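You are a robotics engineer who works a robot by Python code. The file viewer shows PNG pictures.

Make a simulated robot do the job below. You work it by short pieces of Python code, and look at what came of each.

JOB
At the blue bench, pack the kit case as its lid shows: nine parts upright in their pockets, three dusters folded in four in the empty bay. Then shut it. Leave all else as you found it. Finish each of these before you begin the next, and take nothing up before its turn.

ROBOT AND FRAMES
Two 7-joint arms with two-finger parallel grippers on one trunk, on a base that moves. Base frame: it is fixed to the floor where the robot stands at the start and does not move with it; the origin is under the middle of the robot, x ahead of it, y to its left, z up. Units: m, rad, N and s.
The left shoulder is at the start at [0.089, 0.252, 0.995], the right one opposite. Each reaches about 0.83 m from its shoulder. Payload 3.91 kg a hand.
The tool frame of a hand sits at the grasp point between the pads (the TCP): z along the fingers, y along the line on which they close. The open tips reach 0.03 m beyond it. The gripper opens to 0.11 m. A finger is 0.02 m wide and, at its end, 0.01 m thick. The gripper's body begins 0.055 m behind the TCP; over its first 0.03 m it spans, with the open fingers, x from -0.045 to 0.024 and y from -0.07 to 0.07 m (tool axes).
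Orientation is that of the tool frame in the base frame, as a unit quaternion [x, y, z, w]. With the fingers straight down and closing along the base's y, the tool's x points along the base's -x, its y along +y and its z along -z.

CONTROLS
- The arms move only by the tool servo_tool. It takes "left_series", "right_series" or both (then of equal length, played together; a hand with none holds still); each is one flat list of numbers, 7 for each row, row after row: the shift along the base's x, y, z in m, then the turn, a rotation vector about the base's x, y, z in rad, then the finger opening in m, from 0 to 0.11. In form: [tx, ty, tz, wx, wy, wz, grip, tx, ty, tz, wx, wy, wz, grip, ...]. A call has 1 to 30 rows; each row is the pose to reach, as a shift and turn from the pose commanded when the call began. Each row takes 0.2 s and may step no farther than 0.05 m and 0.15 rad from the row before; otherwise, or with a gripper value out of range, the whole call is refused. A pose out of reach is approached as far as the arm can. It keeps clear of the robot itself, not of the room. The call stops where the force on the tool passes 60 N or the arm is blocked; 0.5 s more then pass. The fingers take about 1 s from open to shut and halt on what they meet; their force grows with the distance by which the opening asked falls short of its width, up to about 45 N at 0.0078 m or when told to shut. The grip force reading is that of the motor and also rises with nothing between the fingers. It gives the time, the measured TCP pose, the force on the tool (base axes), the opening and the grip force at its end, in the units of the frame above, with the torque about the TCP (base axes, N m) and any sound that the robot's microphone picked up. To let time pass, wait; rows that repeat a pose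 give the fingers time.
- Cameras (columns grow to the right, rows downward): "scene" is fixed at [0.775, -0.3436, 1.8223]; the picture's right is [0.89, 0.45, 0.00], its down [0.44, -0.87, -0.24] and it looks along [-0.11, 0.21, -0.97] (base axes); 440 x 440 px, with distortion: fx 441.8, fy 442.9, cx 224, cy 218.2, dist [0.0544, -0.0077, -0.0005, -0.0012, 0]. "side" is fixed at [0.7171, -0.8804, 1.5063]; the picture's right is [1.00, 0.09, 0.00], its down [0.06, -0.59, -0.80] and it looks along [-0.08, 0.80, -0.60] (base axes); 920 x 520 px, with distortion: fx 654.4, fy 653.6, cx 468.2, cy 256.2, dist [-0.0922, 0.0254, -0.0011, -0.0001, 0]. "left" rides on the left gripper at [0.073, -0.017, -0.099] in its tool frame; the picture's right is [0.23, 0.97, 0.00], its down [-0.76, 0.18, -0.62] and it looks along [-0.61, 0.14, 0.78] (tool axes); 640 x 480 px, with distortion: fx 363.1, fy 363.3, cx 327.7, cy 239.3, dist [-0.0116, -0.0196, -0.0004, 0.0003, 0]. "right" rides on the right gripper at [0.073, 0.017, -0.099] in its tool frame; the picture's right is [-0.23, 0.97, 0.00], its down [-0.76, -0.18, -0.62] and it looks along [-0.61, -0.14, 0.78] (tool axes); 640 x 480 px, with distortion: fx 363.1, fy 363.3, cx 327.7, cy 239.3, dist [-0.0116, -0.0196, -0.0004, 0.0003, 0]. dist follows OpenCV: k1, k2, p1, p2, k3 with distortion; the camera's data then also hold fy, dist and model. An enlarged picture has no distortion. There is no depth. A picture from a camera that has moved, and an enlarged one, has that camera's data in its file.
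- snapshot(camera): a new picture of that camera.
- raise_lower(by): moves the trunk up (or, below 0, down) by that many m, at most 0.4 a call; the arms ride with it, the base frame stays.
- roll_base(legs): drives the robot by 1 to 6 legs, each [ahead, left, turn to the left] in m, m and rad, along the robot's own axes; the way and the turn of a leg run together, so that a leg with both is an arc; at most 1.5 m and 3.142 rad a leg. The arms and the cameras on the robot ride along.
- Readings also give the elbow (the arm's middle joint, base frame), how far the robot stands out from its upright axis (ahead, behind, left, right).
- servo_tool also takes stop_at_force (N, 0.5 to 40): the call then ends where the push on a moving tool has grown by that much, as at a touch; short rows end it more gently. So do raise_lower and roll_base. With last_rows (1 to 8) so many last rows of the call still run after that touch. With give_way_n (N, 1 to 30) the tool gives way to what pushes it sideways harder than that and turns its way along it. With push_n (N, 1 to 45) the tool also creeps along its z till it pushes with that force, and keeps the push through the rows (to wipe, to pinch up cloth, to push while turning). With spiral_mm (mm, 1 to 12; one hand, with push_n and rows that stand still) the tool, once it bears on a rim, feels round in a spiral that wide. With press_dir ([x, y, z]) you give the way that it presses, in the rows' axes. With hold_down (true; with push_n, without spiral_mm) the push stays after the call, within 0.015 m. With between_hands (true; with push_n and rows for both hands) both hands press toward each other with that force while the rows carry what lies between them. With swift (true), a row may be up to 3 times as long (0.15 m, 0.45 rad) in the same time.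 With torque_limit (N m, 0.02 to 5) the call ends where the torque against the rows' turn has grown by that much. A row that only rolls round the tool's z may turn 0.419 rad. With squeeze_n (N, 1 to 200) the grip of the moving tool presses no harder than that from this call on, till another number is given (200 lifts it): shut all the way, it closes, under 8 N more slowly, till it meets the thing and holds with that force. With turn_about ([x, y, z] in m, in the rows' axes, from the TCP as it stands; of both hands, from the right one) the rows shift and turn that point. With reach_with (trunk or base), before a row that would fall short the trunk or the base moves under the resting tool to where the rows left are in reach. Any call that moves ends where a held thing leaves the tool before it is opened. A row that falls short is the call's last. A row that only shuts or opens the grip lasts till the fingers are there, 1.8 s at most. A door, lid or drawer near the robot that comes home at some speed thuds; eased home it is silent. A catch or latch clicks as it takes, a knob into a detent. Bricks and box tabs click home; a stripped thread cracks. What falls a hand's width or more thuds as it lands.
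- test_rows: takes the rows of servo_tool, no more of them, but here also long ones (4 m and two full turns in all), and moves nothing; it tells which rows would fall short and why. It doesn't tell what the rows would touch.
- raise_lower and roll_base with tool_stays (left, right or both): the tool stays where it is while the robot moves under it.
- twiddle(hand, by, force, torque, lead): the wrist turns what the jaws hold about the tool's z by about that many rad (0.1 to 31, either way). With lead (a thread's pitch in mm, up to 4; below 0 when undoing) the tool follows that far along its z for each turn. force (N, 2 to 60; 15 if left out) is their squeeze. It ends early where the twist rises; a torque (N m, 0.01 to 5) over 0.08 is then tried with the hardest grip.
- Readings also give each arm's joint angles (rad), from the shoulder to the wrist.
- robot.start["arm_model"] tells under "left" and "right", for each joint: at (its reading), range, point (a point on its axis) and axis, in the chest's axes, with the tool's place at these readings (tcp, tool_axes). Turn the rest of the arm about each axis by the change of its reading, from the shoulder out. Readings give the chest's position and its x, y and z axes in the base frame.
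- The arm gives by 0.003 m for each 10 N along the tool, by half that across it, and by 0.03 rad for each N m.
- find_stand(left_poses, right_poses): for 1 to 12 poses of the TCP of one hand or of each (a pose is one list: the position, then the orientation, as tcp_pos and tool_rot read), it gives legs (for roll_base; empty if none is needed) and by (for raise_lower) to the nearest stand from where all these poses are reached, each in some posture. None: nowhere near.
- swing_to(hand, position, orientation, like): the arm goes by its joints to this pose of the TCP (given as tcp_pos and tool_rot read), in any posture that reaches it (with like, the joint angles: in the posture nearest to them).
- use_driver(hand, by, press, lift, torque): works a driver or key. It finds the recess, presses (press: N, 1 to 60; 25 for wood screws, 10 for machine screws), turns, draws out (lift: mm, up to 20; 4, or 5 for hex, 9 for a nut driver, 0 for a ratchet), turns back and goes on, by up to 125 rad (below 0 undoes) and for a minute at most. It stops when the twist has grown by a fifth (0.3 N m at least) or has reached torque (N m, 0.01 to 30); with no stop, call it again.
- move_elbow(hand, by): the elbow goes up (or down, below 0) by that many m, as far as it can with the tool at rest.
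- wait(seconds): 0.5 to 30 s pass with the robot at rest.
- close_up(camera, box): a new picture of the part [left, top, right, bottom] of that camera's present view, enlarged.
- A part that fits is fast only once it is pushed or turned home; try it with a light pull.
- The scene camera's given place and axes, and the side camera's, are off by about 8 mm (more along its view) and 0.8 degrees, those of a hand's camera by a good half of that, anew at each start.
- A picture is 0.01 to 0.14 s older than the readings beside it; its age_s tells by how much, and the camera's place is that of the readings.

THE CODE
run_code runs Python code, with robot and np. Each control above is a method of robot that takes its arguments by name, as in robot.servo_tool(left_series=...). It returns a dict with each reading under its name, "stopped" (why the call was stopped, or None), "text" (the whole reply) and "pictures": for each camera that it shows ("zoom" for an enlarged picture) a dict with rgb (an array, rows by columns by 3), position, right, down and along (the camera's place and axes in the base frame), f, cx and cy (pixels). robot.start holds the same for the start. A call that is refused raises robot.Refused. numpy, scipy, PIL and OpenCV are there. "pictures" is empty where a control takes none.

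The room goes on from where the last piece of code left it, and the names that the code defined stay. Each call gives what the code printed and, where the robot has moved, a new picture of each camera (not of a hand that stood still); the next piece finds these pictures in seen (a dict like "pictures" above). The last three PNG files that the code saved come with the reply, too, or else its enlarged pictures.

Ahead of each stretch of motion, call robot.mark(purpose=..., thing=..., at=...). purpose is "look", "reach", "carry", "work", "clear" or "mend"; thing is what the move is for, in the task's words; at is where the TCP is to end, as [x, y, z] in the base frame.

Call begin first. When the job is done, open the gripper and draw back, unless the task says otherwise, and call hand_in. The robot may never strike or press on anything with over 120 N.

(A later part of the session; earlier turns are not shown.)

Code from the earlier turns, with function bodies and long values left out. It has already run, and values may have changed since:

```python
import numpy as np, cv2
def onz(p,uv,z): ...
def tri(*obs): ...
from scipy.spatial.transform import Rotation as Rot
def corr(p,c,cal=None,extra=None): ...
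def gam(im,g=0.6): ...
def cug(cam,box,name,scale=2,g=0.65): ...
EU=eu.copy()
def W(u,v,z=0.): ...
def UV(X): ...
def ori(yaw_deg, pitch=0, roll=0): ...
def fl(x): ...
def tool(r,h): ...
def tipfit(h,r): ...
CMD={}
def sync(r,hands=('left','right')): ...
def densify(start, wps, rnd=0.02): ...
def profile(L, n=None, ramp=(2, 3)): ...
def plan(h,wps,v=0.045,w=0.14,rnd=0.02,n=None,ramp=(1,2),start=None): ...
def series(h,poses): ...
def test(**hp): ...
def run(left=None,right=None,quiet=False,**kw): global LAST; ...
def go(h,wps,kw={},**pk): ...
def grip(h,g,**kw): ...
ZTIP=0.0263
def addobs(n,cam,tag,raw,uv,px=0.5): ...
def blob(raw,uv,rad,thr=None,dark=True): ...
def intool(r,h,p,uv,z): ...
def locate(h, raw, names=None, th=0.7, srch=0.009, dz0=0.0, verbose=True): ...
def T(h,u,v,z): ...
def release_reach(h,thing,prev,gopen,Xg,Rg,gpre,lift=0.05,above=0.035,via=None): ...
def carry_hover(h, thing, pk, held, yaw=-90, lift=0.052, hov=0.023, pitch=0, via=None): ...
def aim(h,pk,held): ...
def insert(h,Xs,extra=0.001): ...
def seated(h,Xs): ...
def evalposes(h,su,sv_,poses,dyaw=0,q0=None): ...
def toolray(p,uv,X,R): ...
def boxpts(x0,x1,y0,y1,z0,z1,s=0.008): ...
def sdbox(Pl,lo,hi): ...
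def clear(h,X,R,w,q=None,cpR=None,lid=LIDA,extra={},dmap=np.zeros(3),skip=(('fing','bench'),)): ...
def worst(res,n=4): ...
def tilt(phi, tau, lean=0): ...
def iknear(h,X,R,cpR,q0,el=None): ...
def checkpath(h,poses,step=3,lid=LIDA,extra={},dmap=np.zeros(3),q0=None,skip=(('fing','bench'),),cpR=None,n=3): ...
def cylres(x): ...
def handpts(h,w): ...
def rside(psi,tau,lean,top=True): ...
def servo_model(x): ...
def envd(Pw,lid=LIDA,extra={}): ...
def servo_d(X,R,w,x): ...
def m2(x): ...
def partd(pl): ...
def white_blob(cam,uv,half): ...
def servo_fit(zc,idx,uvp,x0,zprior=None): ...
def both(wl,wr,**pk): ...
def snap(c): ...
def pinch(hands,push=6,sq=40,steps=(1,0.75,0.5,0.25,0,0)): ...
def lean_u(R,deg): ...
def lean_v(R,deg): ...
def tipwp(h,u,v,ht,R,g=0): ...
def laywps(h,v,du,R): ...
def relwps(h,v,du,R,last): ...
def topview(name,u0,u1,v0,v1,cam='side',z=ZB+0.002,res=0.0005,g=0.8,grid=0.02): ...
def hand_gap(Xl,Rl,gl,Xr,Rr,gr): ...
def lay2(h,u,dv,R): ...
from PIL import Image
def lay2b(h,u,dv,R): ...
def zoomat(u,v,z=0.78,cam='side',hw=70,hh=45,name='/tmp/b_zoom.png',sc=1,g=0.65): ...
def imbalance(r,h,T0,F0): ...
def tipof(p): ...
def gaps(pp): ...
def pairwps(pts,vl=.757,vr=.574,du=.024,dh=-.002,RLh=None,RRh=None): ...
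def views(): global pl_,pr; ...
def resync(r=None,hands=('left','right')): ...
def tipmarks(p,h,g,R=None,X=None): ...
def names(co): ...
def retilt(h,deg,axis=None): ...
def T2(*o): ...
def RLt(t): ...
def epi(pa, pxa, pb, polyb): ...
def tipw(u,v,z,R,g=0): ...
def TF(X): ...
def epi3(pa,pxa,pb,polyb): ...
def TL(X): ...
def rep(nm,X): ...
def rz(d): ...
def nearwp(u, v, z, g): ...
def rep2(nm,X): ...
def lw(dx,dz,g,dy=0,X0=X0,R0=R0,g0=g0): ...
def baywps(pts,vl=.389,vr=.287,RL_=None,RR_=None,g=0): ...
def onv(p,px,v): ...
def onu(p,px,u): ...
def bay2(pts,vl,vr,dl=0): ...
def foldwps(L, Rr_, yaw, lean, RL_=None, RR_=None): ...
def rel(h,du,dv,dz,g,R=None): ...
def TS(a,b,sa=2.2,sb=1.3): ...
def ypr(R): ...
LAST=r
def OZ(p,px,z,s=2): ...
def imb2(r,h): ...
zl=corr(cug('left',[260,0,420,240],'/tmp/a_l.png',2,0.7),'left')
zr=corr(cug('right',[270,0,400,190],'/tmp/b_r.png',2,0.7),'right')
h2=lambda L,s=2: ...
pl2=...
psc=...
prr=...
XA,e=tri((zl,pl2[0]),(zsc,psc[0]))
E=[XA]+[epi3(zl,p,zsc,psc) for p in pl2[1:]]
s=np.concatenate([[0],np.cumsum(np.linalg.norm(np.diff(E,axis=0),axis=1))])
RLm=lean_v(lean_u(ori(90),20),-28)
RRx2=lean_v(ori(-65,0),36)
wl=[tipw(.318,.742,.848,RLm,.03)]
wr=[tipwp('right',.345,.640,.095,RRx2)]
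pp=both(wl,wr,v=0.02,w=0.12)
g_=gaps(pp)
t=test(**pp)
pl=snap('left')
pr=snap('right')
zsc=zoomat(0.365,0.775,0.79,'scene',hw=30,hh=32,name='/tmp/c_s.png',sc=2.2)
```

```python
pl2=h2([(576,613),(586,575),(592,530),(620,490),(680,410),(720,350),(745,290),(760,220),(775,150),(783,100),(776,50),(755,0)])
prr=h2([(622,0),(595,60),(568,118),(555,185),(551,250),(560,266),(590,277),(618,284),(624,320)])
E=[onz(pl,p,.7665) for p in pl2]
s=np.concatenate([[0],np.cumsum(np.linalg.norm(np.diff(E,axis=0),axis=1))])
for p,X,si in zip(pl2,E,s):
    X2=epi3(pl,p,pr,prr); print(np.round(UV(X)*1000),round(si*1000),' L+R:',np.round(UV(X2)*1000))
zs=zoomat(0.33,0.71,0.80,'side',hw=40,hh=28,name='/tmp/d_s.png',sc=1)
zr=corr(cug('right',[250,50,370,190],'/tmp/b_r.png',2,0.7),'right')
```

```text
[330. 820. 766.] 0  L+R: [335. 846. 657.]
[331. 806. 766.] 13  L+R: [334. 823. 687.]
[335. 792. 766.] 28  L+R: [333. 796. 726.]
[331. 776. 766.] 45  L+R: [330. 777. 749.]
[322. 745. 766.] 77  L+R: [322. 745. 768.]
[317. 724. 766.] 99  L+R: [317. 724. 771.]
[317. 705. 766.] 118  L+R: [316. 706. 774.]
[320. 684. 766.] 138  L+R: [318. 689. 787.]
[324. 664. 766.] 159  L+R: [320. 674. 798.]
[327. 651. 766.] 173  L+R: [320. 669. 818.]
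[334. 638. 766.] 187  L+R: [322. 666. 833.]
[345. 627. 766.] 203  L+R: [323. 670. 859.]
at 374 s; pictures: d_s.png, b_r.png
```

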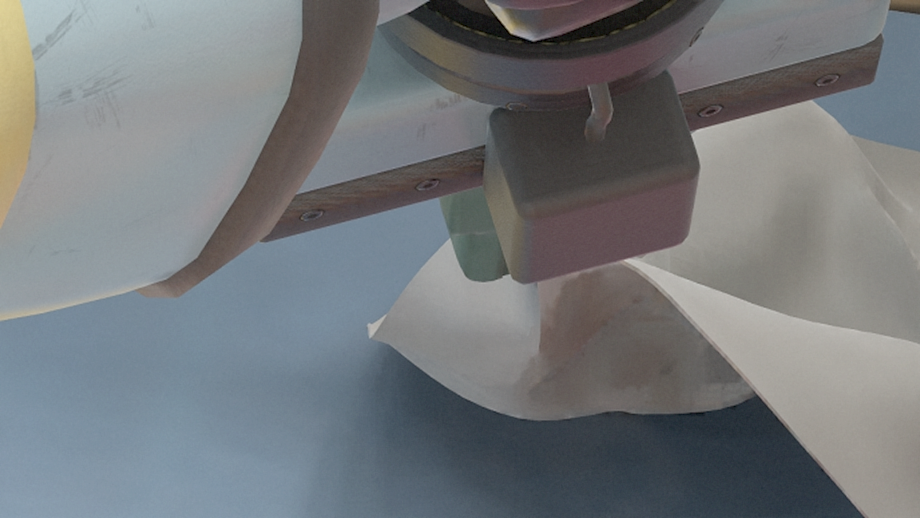

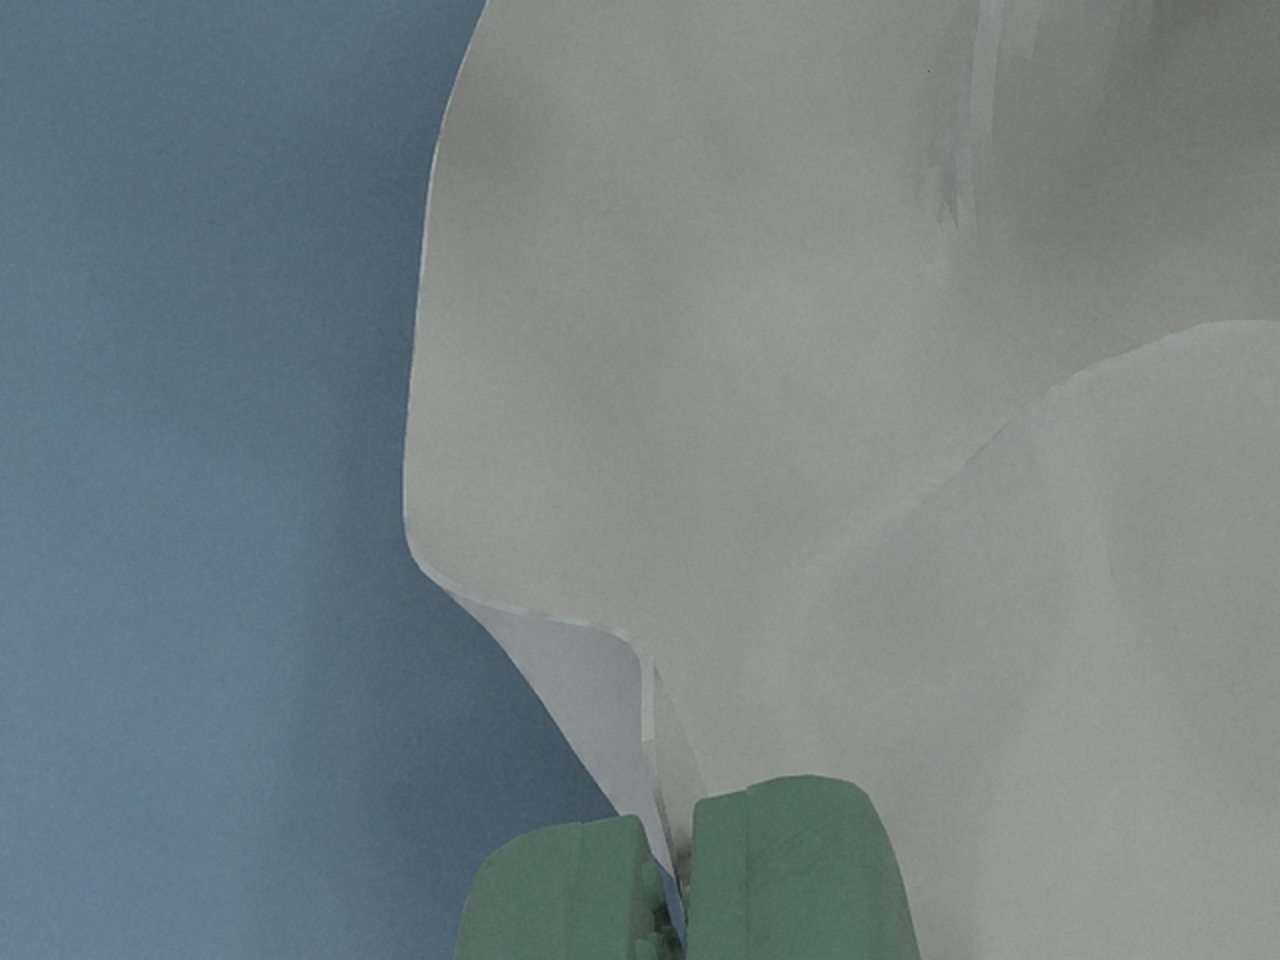

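```python
def az(yaw,pitch,flip=False):
    return ori(yaw,pitch) if not flip else rz(yaw)*lean_u(ori(180),pitch)
b=tipwp('right',.31,.69,.235,lean_v(ori(-80),30))
checkpath('right',[b],step=1)
for u in (.28,.32):
  for yaw in (0,-25,-50):
    for flip in (False,):
        R=az(yaw,80,flip); pose=tipwp('left',u,.71,.13,R,.03)
        pl_=plan('left',[tipwp('left',u-.05,.76,.13,Rot.from_rotvec(0.6*(R*CMD['left'][1].inv()).as_rotvec())*CMD['left'][1],.03),pose],v=.05,w=.2)
        print(u,yaw,flip,np.round(hand_gap(*pose,*b),3),end=' ')
        q_=checkpath('left',pl_,step=100); print('    ',np.round(q_,2))
```

```text
0 [ 310.  677. 1025.] e0.000 m0.58 el [0.12 0.36 1.1 ] [('cam-shelf', 168), ('body-shelf', 205), ('fing-shelf', 209)]
0.28 0 False [0.095 0.377] 0 [300. 754. 874.] e0.000 m0.73 el [0.11 1.1  1.1 ] [('fore-shelf', 78), ('wrist-shelf', 87), ('elbow-shelf', 112)]
12 [254. 710. 899.] e0.000 m0.12 el [0.11 0.87 1.19] [('cam-bench', 46), ('wrist-bench', 114), ('body-bench', 116)]
     [ 2.48 -0.23 -2.44  1.98 -2.63  1.65 -0.51]
0.28 -25 False [0.098 0.405] 0 [300. 755. 873.] e0.000 m0.72 el [0.11 1.11 1.1 ] [('fore-shelf', 81), ('wrist-shelf', 88), ('elbow-shelf', 114)]
12 [257. 721. 899.] e0.031 m0.00 el [0.09 0.87 1.24] [('cam-bench', 46), ('body-bench', 116), ('wrist-bench', 132)]
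     [ 2.64 -0.25 -2.57  2.14 -2.86  1.41 -0.23]
0.28 -50 False [0.1   0.423] 0 [301. 755. 873.] e0.000 m0.72 el [0.11 1.11 1.09] [('fore-shelf', 82), ('wrist-shelf', 88), ('elbow-shelf', 116)]
14 [263. 730. 899.] e0.000 m0.08 el [-0.01  1.13  0.87] [('elbow-bench', 42), ('cam-bench', 46), ('upper-bench', 47)]
     [ 1.15  0.6  -0.97  2.04 -2.78  0.5  -2.64]
0.32 0 False [0.073 0.352] 0 [303. 754. 874.] e0.000 m0.75 el [0.11 1.1  1.1 ] [('fore-shelf', 75), ('wrist-shelf', 84), ('elbow-shelf', 110)]
12 [294. 710. 899.] e0.000 m0.12 el [0.12 0.89 1.18] [('cam-bench', 46), ('wrist-bench', 114), ('body-bench', 116)]
     [ 2.45 -0.18 -2.45  1.87 -2.68  1.55 -0.58]
0.32 -25 False [0.081 0.384] 0 [303. 755. 873.] e0.000 m0.74 el [0.11 1.11 1.1 ] [('fore-shelf', 78), ('wrist-shelf', 86), ('elbow-shelf', 113)]
12 [297. 721. 899.] e0.019 m0.00 el [0.1  0.9  1.23] [('cam-bench', 46), ('body-bench', 116), ('wrist-bench', 133)]
     [ 2.59 -0.16 -2.57  2.02 -2.86  1.3  -0.3 ]
0.32 -50 False [0.089 0.409] 0 [304. 755. 873.] e0.000 m0.73 el [0.11 1.11 1.09] [('fore-shelf', 80), ('wrist-shelf', 86), ('elbow-shelf', 114)]
14 [303. 730. 899.] e0.000 m0.05 el [0.03 1.14 0.91] [('cam-bench', 46), ('elbow-bench', 78), ('upper-bench', 83)]
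     [ 1.34  0.62 -1.13  1.9  -2.81  0.39 -2.48]
at 374 s; pictures: none, as the robot has not moved
```

```python
RRh=lean_v(ori(-90),30)
wr=[tipwp('right',.315,.655,.17,lean_v(ori(-75),34)),tipwp('right',.255,.645,.28,RRh),tipwp('right',.21,.62,.335,RRh)]
wl=[tipw(.27,.80,.885,lean_v(lean_u(ori(90),15),-45),.03),tipw(.22,.80,.95,RLt(68),.035),tipw(.205,.765,1.0,RLt(78),.04)]
pp=both(wl,wr,v=0.028,w=0.12,rnd=0.04)
g_=gaps(pp); print(len(pp['left']),g_); t=test(**pp); print(t); assert 'every row' in t and min(a for a,b in g_)>22
checkpath('left',pp['left'],step=3); checkpath('right',pp['right'],step=4)
```

```text
12 [(92, 115), (111, 129), (127, 145), (143, 159), (152, 168), (158, 174), (165, 180), (172, 187), (173, 187), (170, 183), (167, 179), (166, 177)]
every row is in reach
0 [301. 765. 876.] e0.000 m0.74 el [0.1  1.13 1.08] [('wrist-shelf', 74), ('fore-shelf', 76), ('elbow-shelf', 117)]
3 [264. 813. 904.] e0.000 m0.59 el [0.05 1.2  1.07] [('wrist-shelf', 87), ('cam-shelf', 91), ('fore-shelf', 101)]
6 [237. 822. 938.] e0.000 m0.59 el [0.02 1.22 1.05] [('cam-shelf', 71), ('wrist-shelf', 84), ('body-shelf', 97)]
9 [212. 806. 984.] e0.000 m0.57 el [0.01 1.22 1.03] [('cam-shelf', 74), ('wrist-shelf', 86), ('body-shelf', 92)]
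11 [ 205.  791. 1005.] e0.000 m0.53 el [0.02 1.22 1.02] [('cam-shelf', 81), ('body-shelf', 86), ('wrist-shelf', 89)]
0 [339. 628. 900.] e0.000 m0.75 el [0.1  0.33 1.03] [('wrist-lid', 150), ('body-bench', 152), ('body-lid', 155)]
4 [296. 638. 994.] e0.000 m0.65 el [0.1  0.31 1.08] [('body-lid', 215), ('cam-shelf', 215), ('body-wall', 231)]
8 [ 244.  625. 1083.] e0.000 m0.52 el [0.09 0.29 1.13] [('cam-shelf', 232), ('fing-shelf', 249), ('body-shelf', 264)]
11 [ 210.  607. 1125.] e0.000 m0.46 el [0.07 0.28 1.15] [('cam-shelf', 265), ('fing-shelf', 273), ('body-shelf', 288)]
at 374 s; pictures: scene, side
```

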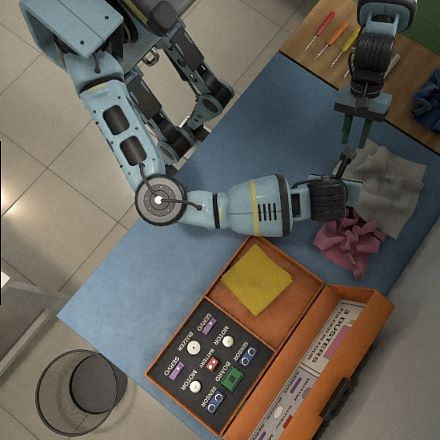

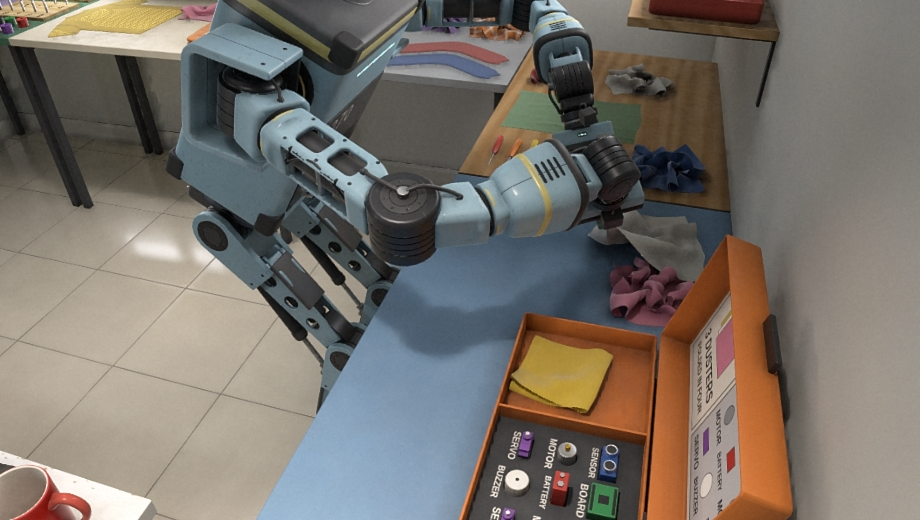

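```python
wl[-1]=tipw(.205,.745,1.0,RLt(78),.04)
pp=both(wl,wr,v=0.024,w=0.12,rnd=0.04)
robot.mark(purpose='carry',thing='grey duster',at=fl(wr[-1][0]))
r=run(**pp)
pl=snap('left'); pr=snap('right')
for c,p in (('left',pl),('right',pr)):
    Image.fromarray(gam(p['rgb'],0.7)).resize((1280,960),Image.LANCZOS).save('/tmp/a_%s.png'%c)
zs=zoomat(0.21,0.62,0.94,'side',hw=110,hh=110,name='/tmp/c_s.png')
```

```text
t=377.2 stopped=None
  left uvz [ 204.9  770.5 1004.9] ypr [ 89.9 -78.   -0. ] w 0.0399 gf 0.2 F [-2.0, 0.4, 1.4] q [ 1.73  0.89 -1.27  1.98 -0.74  0.6  -1.06] el [0.03 1.21 1.02]
  right uvz [ 209.9  606.  1125.5] ypr [-90.1 -29.8  -0.1] w 0.0018 gf 44.7 F [-0.3, -0.2, -0.5] q [ 2.24  0.68 -1.16  1.76 -1.14  1.56 -0.37] el [0.07 0.28 1.15]
   > left joints allow a turn about the tool's z of: [2.269, -5.411] | right joints allow a turn about the tool's z of: [3.665, -2.618]
at 381 s; pictures: scene, right, left, side, a_left.png, a_right.png, c_s.png
```

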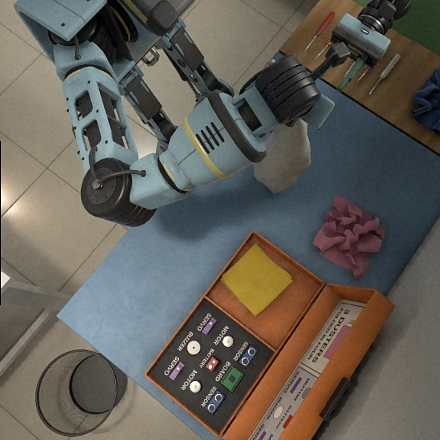

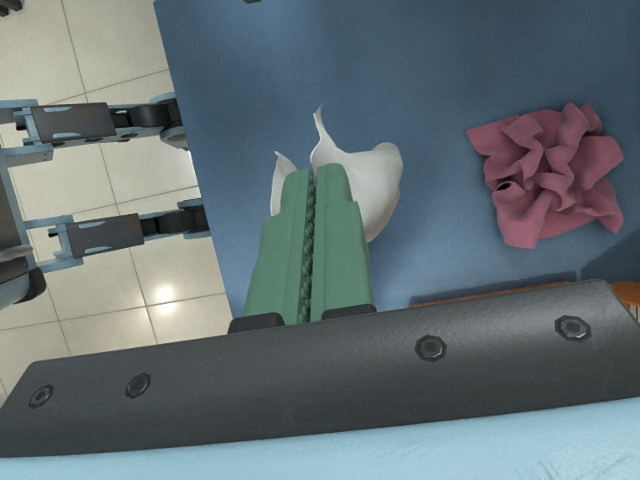

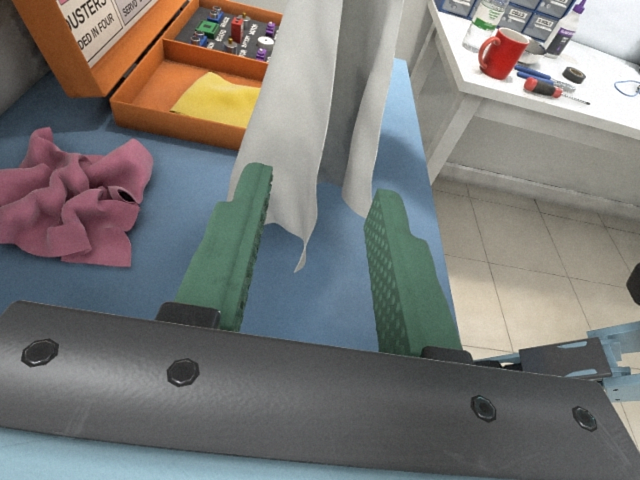

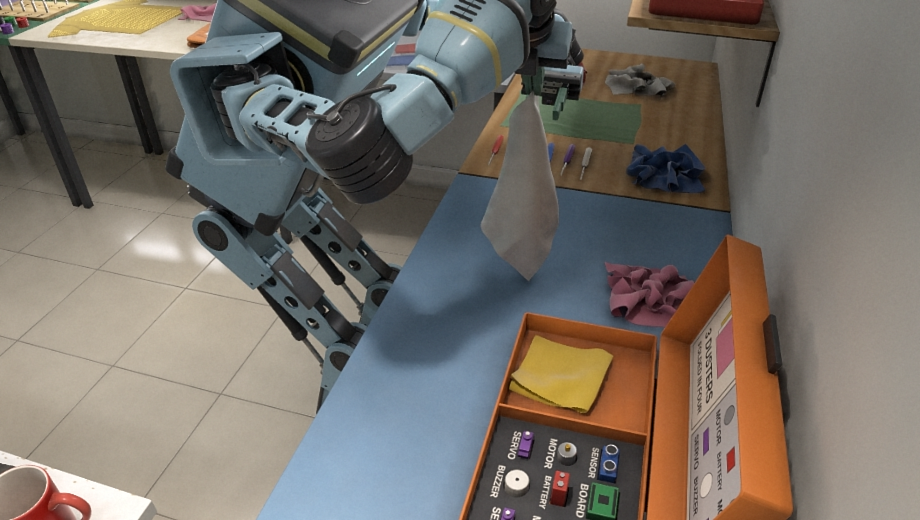

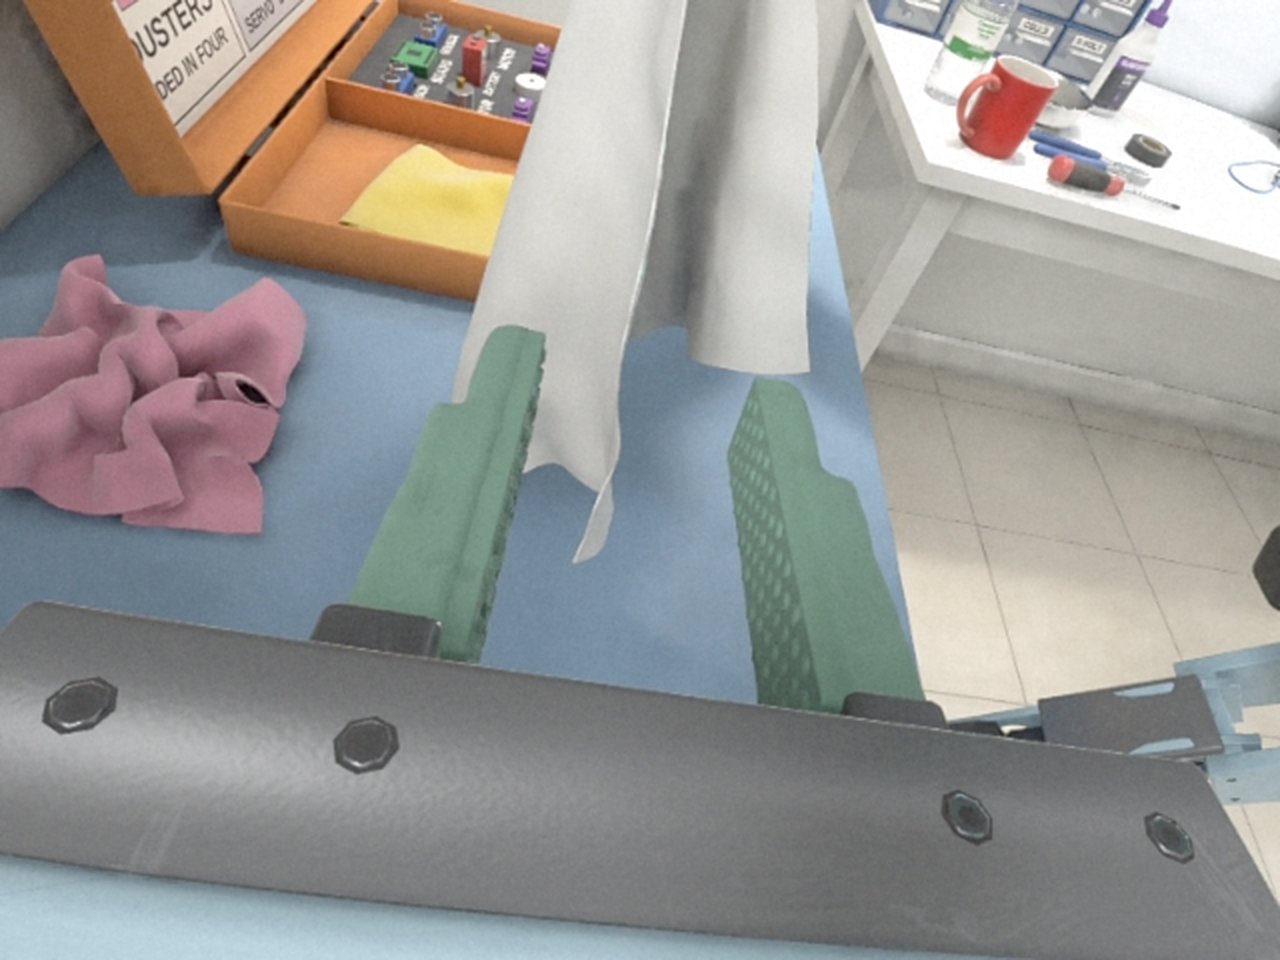

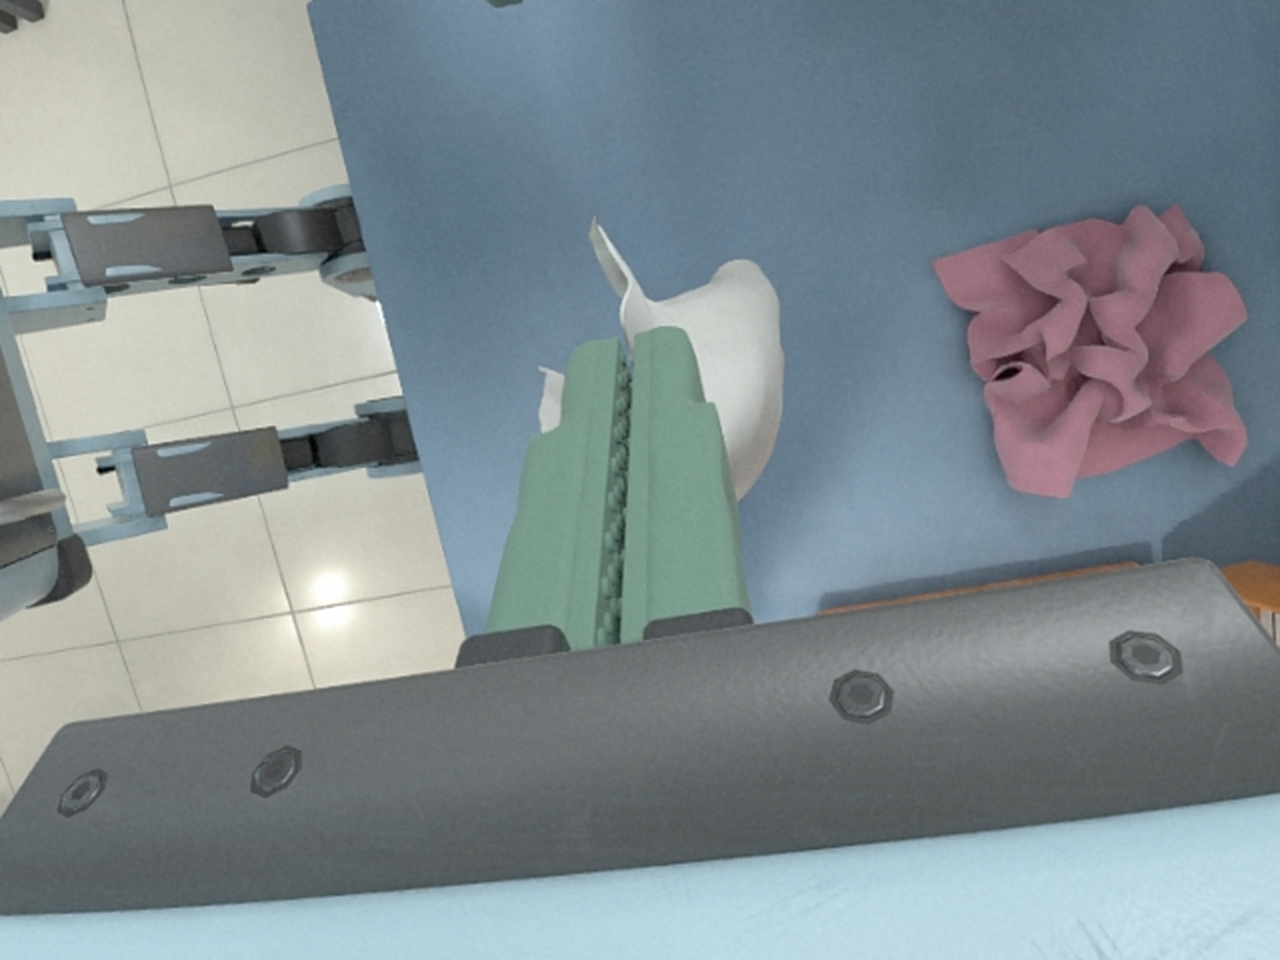

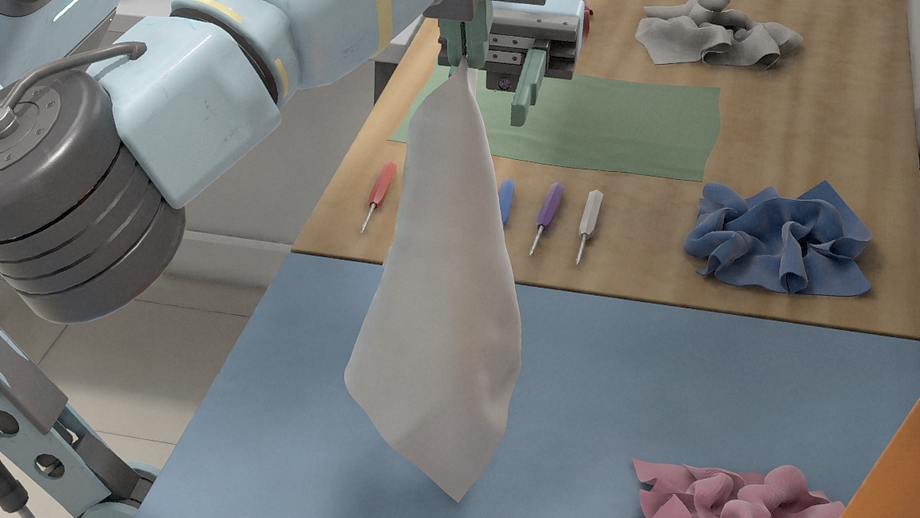

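```python
zl=corr(cug('left',[250,0,430,290],'/tmp/a_l.png',2,0.9),'left')
zr=corr(cug('right',[265,95,385,185],'/tmp/b_r.png',2,0.9),'right')
print(T2((pl,(575/2,562/2)),(pr,(595/2,217/2))), np.round(UV(tipof(CMD['right']))*1000))
print(np.round(UV(np.array(pl['position']))*1000),np.round(UV(np.array(pr['position']))*1000))
```

```text
(array([188., 701., 875.]), [0.0177, 0.0177]) [ 210.  620. 1102.]
[ 221.  848. 1100.] [ 231.  619. 1247.]
at 382 s; pictures: a_l.png, b_r.png
```

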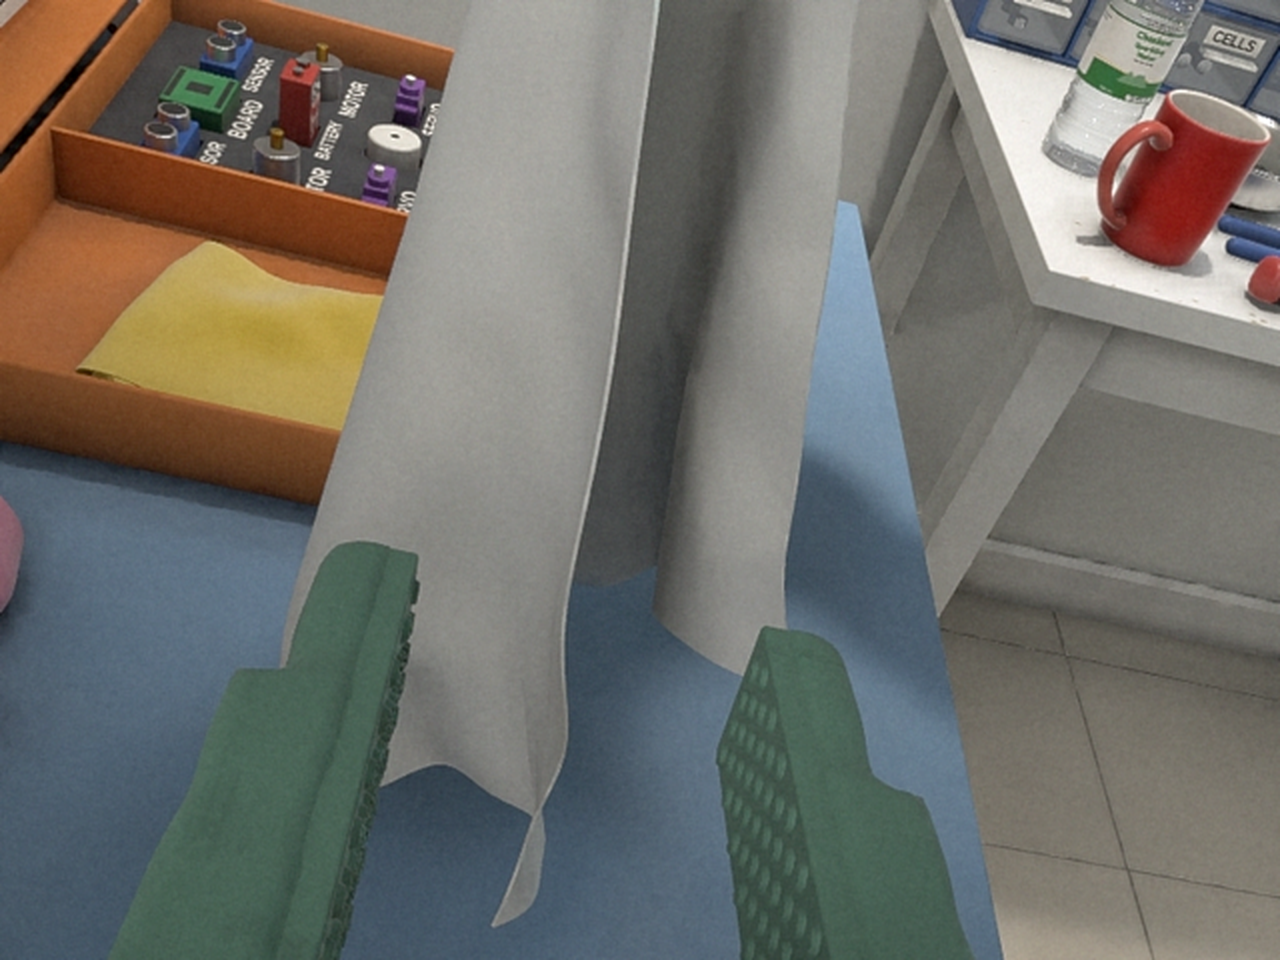

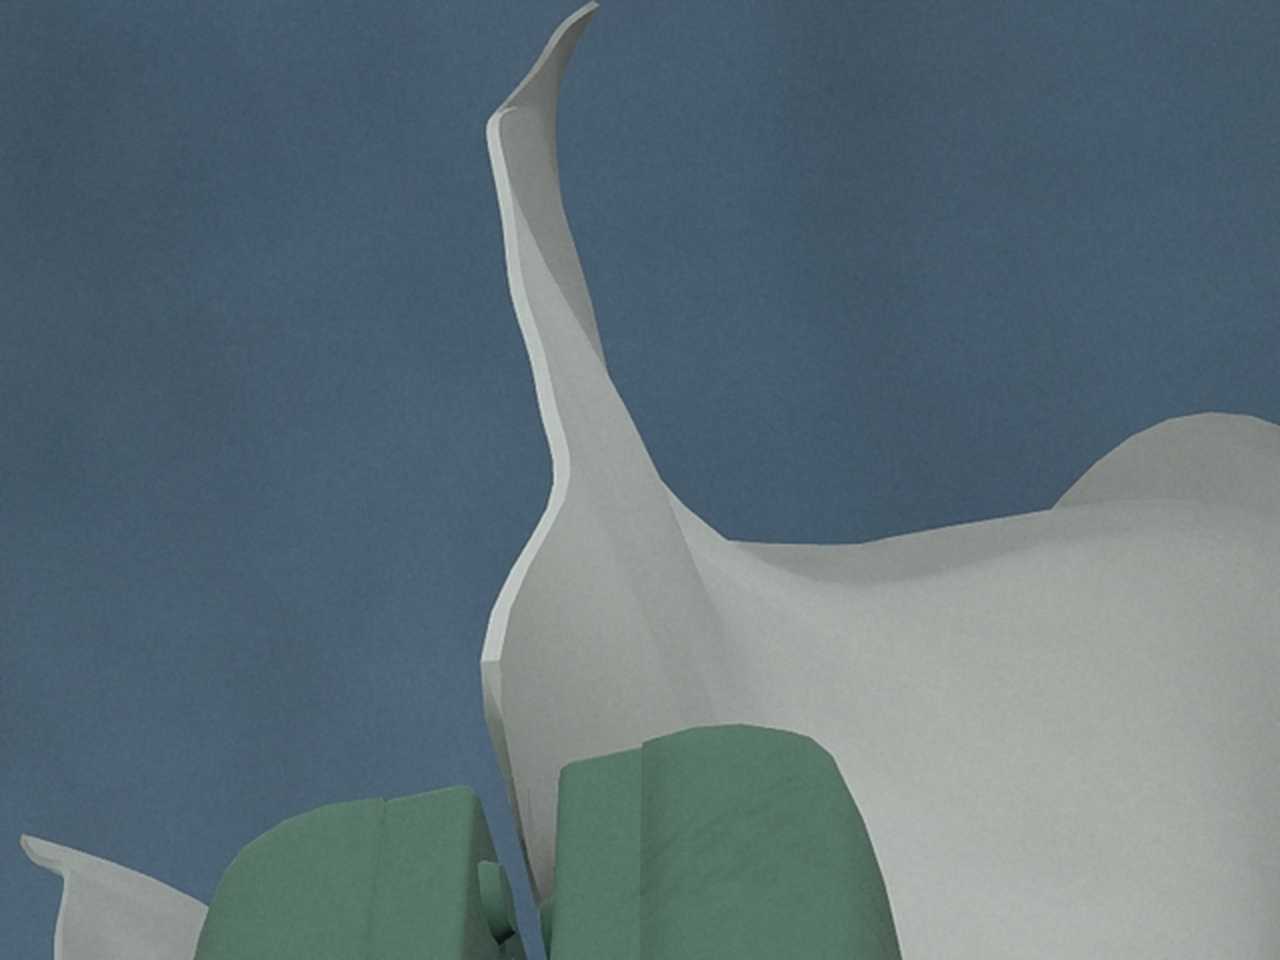

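```python
import time
time.sleep(3)
za=corr(cug('right',[265,85,385,185],'/tmp/b_r.png',2,0.9),'right')
zl=corr(cug('left',[250,0,430,290],'/tmp/a_l.png',2,0.9),'left')
zr=corr(cug('right',[265,85,385,185],'/tmp/b_r.png',2,0.9),'right')
print(np.abs(za['rgb'].astype(float)-zr['rgb']).mean(), (np.abs(za['rgb'].astype(float)-zr['rgb']).mean(2)>30).sum())
zsc=zoomat(0.21,0.66,0.92,'scene',hw=45,hh=45,name='/tmp/c_s.png',sc=2)
```

```text
2.1136263020833335 0
at 382 s; pictures: a_l.png, b_r.png, c_s.png
```

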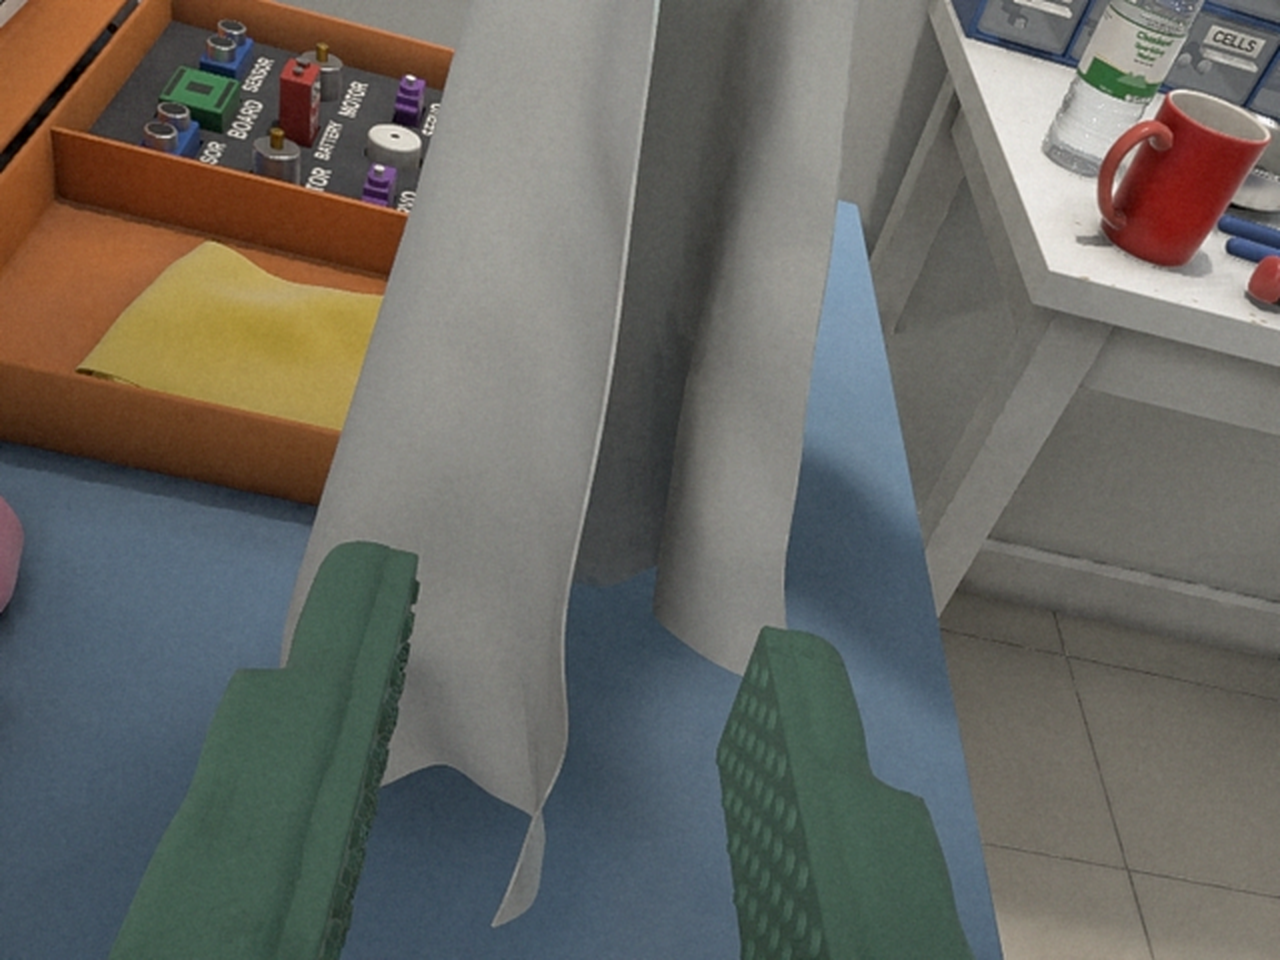

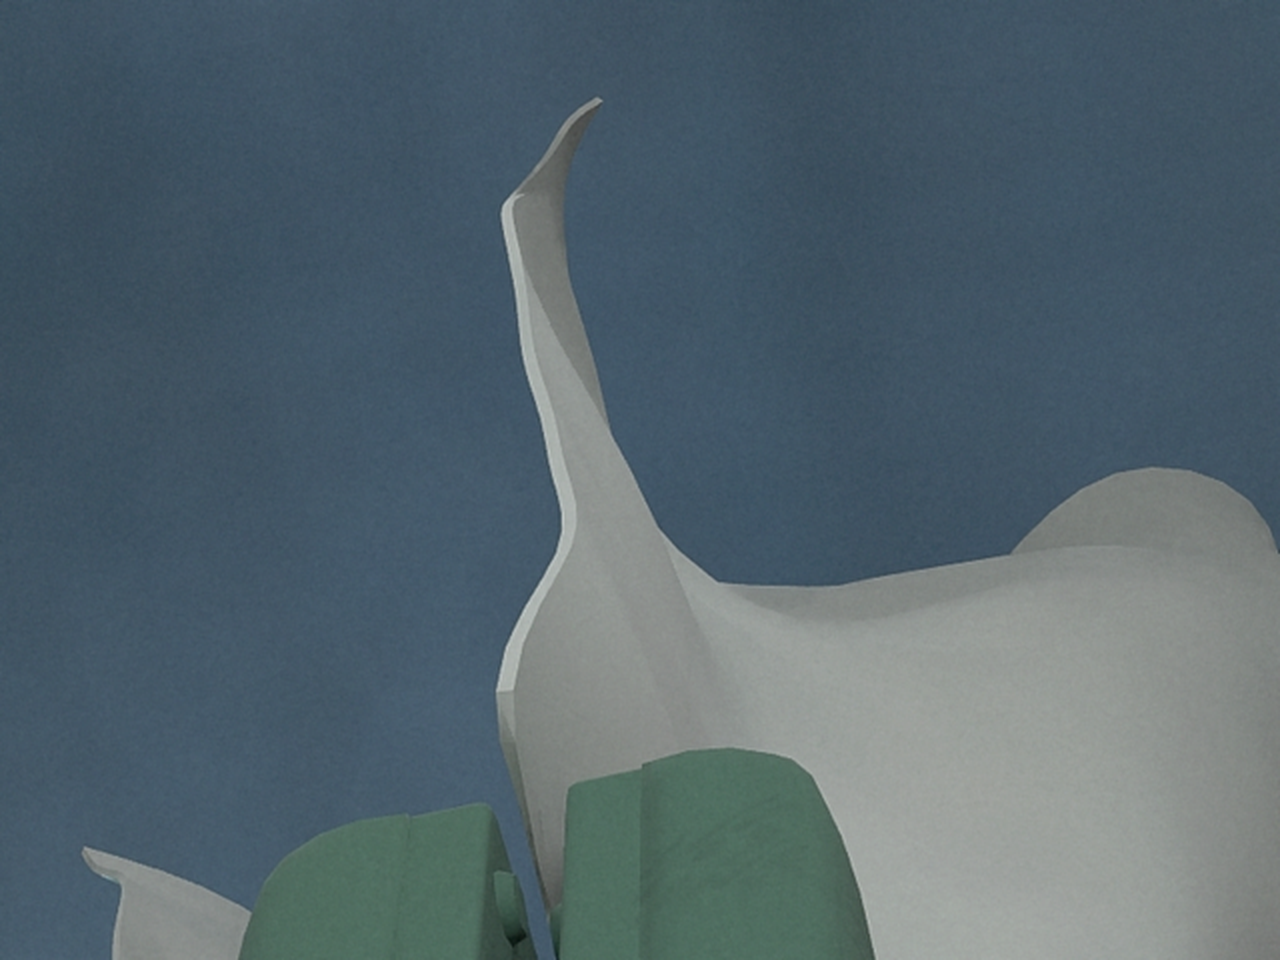

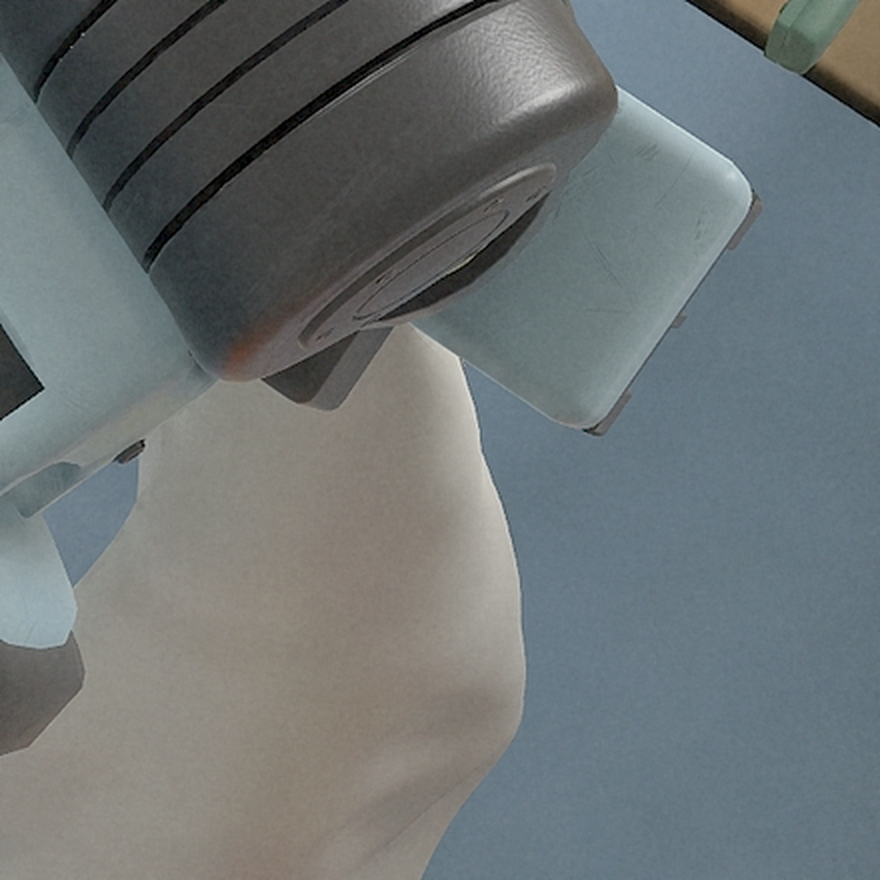

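```python
XA,e=tri((zl,(493/2,926/2)),(zr,(600/2,99/2))); Pr=tipof(CMD['right']); print(np.round(UV(XA)*1000,1),e,np.linalg.norm(XA-Pr))
pl2=h2([(493,926),(520,868),(540,812),(560,772),(567,720),(565,650),(575,560),(595,460),(612,360),(628,240),(643,110),(657,0)])
prr=h2([(600,99),(565,130),(520,188),(506,212),(518,290),(528,362),(552,440),(569,515),(555,575),(520,630),(505,690)])
for p in pl2:
    X=epi3(zl,p,zr,prr); print(p,np.round(UV(X)*1000),round(1000*np.linalg.norm(X-XA)),round(1000*np.linalg.norm(X-Pr)))
```

```text
[198.4 705.7 879.6] [0.0021, 0.0021] 0.23914587574983637
(246.5, 463.0) [198. 706. 880.] 0 239
(260.0, 434.0) [198. 702. 897.] 18 222
(270.0, 406.0) [197. 697. 911.] 32 207
(280.0, 386.0) [195. 693. 919.] 42 198
(283.5, 360.0) [196. 690. 932.] 55 185
(282.5, 325.0) [200. 688. 948.] 71 169
(287.5, 280.0) [202. 684. 966.] 89 151
(297.5, 230.0) [202. 679. 983.] 107 133
(306.0, 180.0) [203. 675. 999.] 124 117
(314.0, 120.0) [ 205.  671. 1017.] 142 100
(321.5, 55.0) [ 207.  667. 1033.] 159 84
(328.5, 0.0) [ 209.  664. 1046.] 172 72
at 382 s; pictures: none, as the robot has not moved
```

```python
RLk=RLt(69); M=W(.2036,.6735,1.004); d=RLk.apply([0,0,1])
def tipat(X,R,g): return (X-R.apply([0,0,ZTIP]),R,g)
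wl=[tipat(M-0.02*d+0.001*EU,RLk,.028),tipat(M+0.014*d+0.002*EU,RLk,.026)]
pl_=plan('left',wl,v=0.016,w=0.08)
print(len(pl_),[int(1000*hand_gap(*p,*CMD['right'])[0]) for p in pl_]); t=test(left=pl_); assert 'every row' in t
robot.mark(purpose='reach',thing='grey duster edge middle',at=fl(wl[-1][0]))
r=run(left=pl_)
time.sleep(1)
Xl,Rl=tool(LAST,'left')
zl=corr(cug('left',[230,90,430,300],'/tmp/a_l.png',1.5,0.9),'left')
zr=corr(cug('right',[250,70,390,185],'/tmp/b_r.png',2,0.9),'right')
```

```text
7 [141, 129, 117, 108, 102, 100, 100]
t=384.3 stopped=None
  left uvz [ 205.8  685.4 1007.8] ypr [ 90.3 -69.    0.5] w 0.0280 gf 0.1 F [-2.3, 0.2, 1.6] q [ 2.03  0.66 -1.54  1.93 -0.98  0.48 -0.7 ] el [0.09 1.15 1.08]
   > left joints allow a turn about the tool's z of: [2.443, -5.411]
at 385 s; pictures: scene, left, side, a_l.png, b_r.png
```

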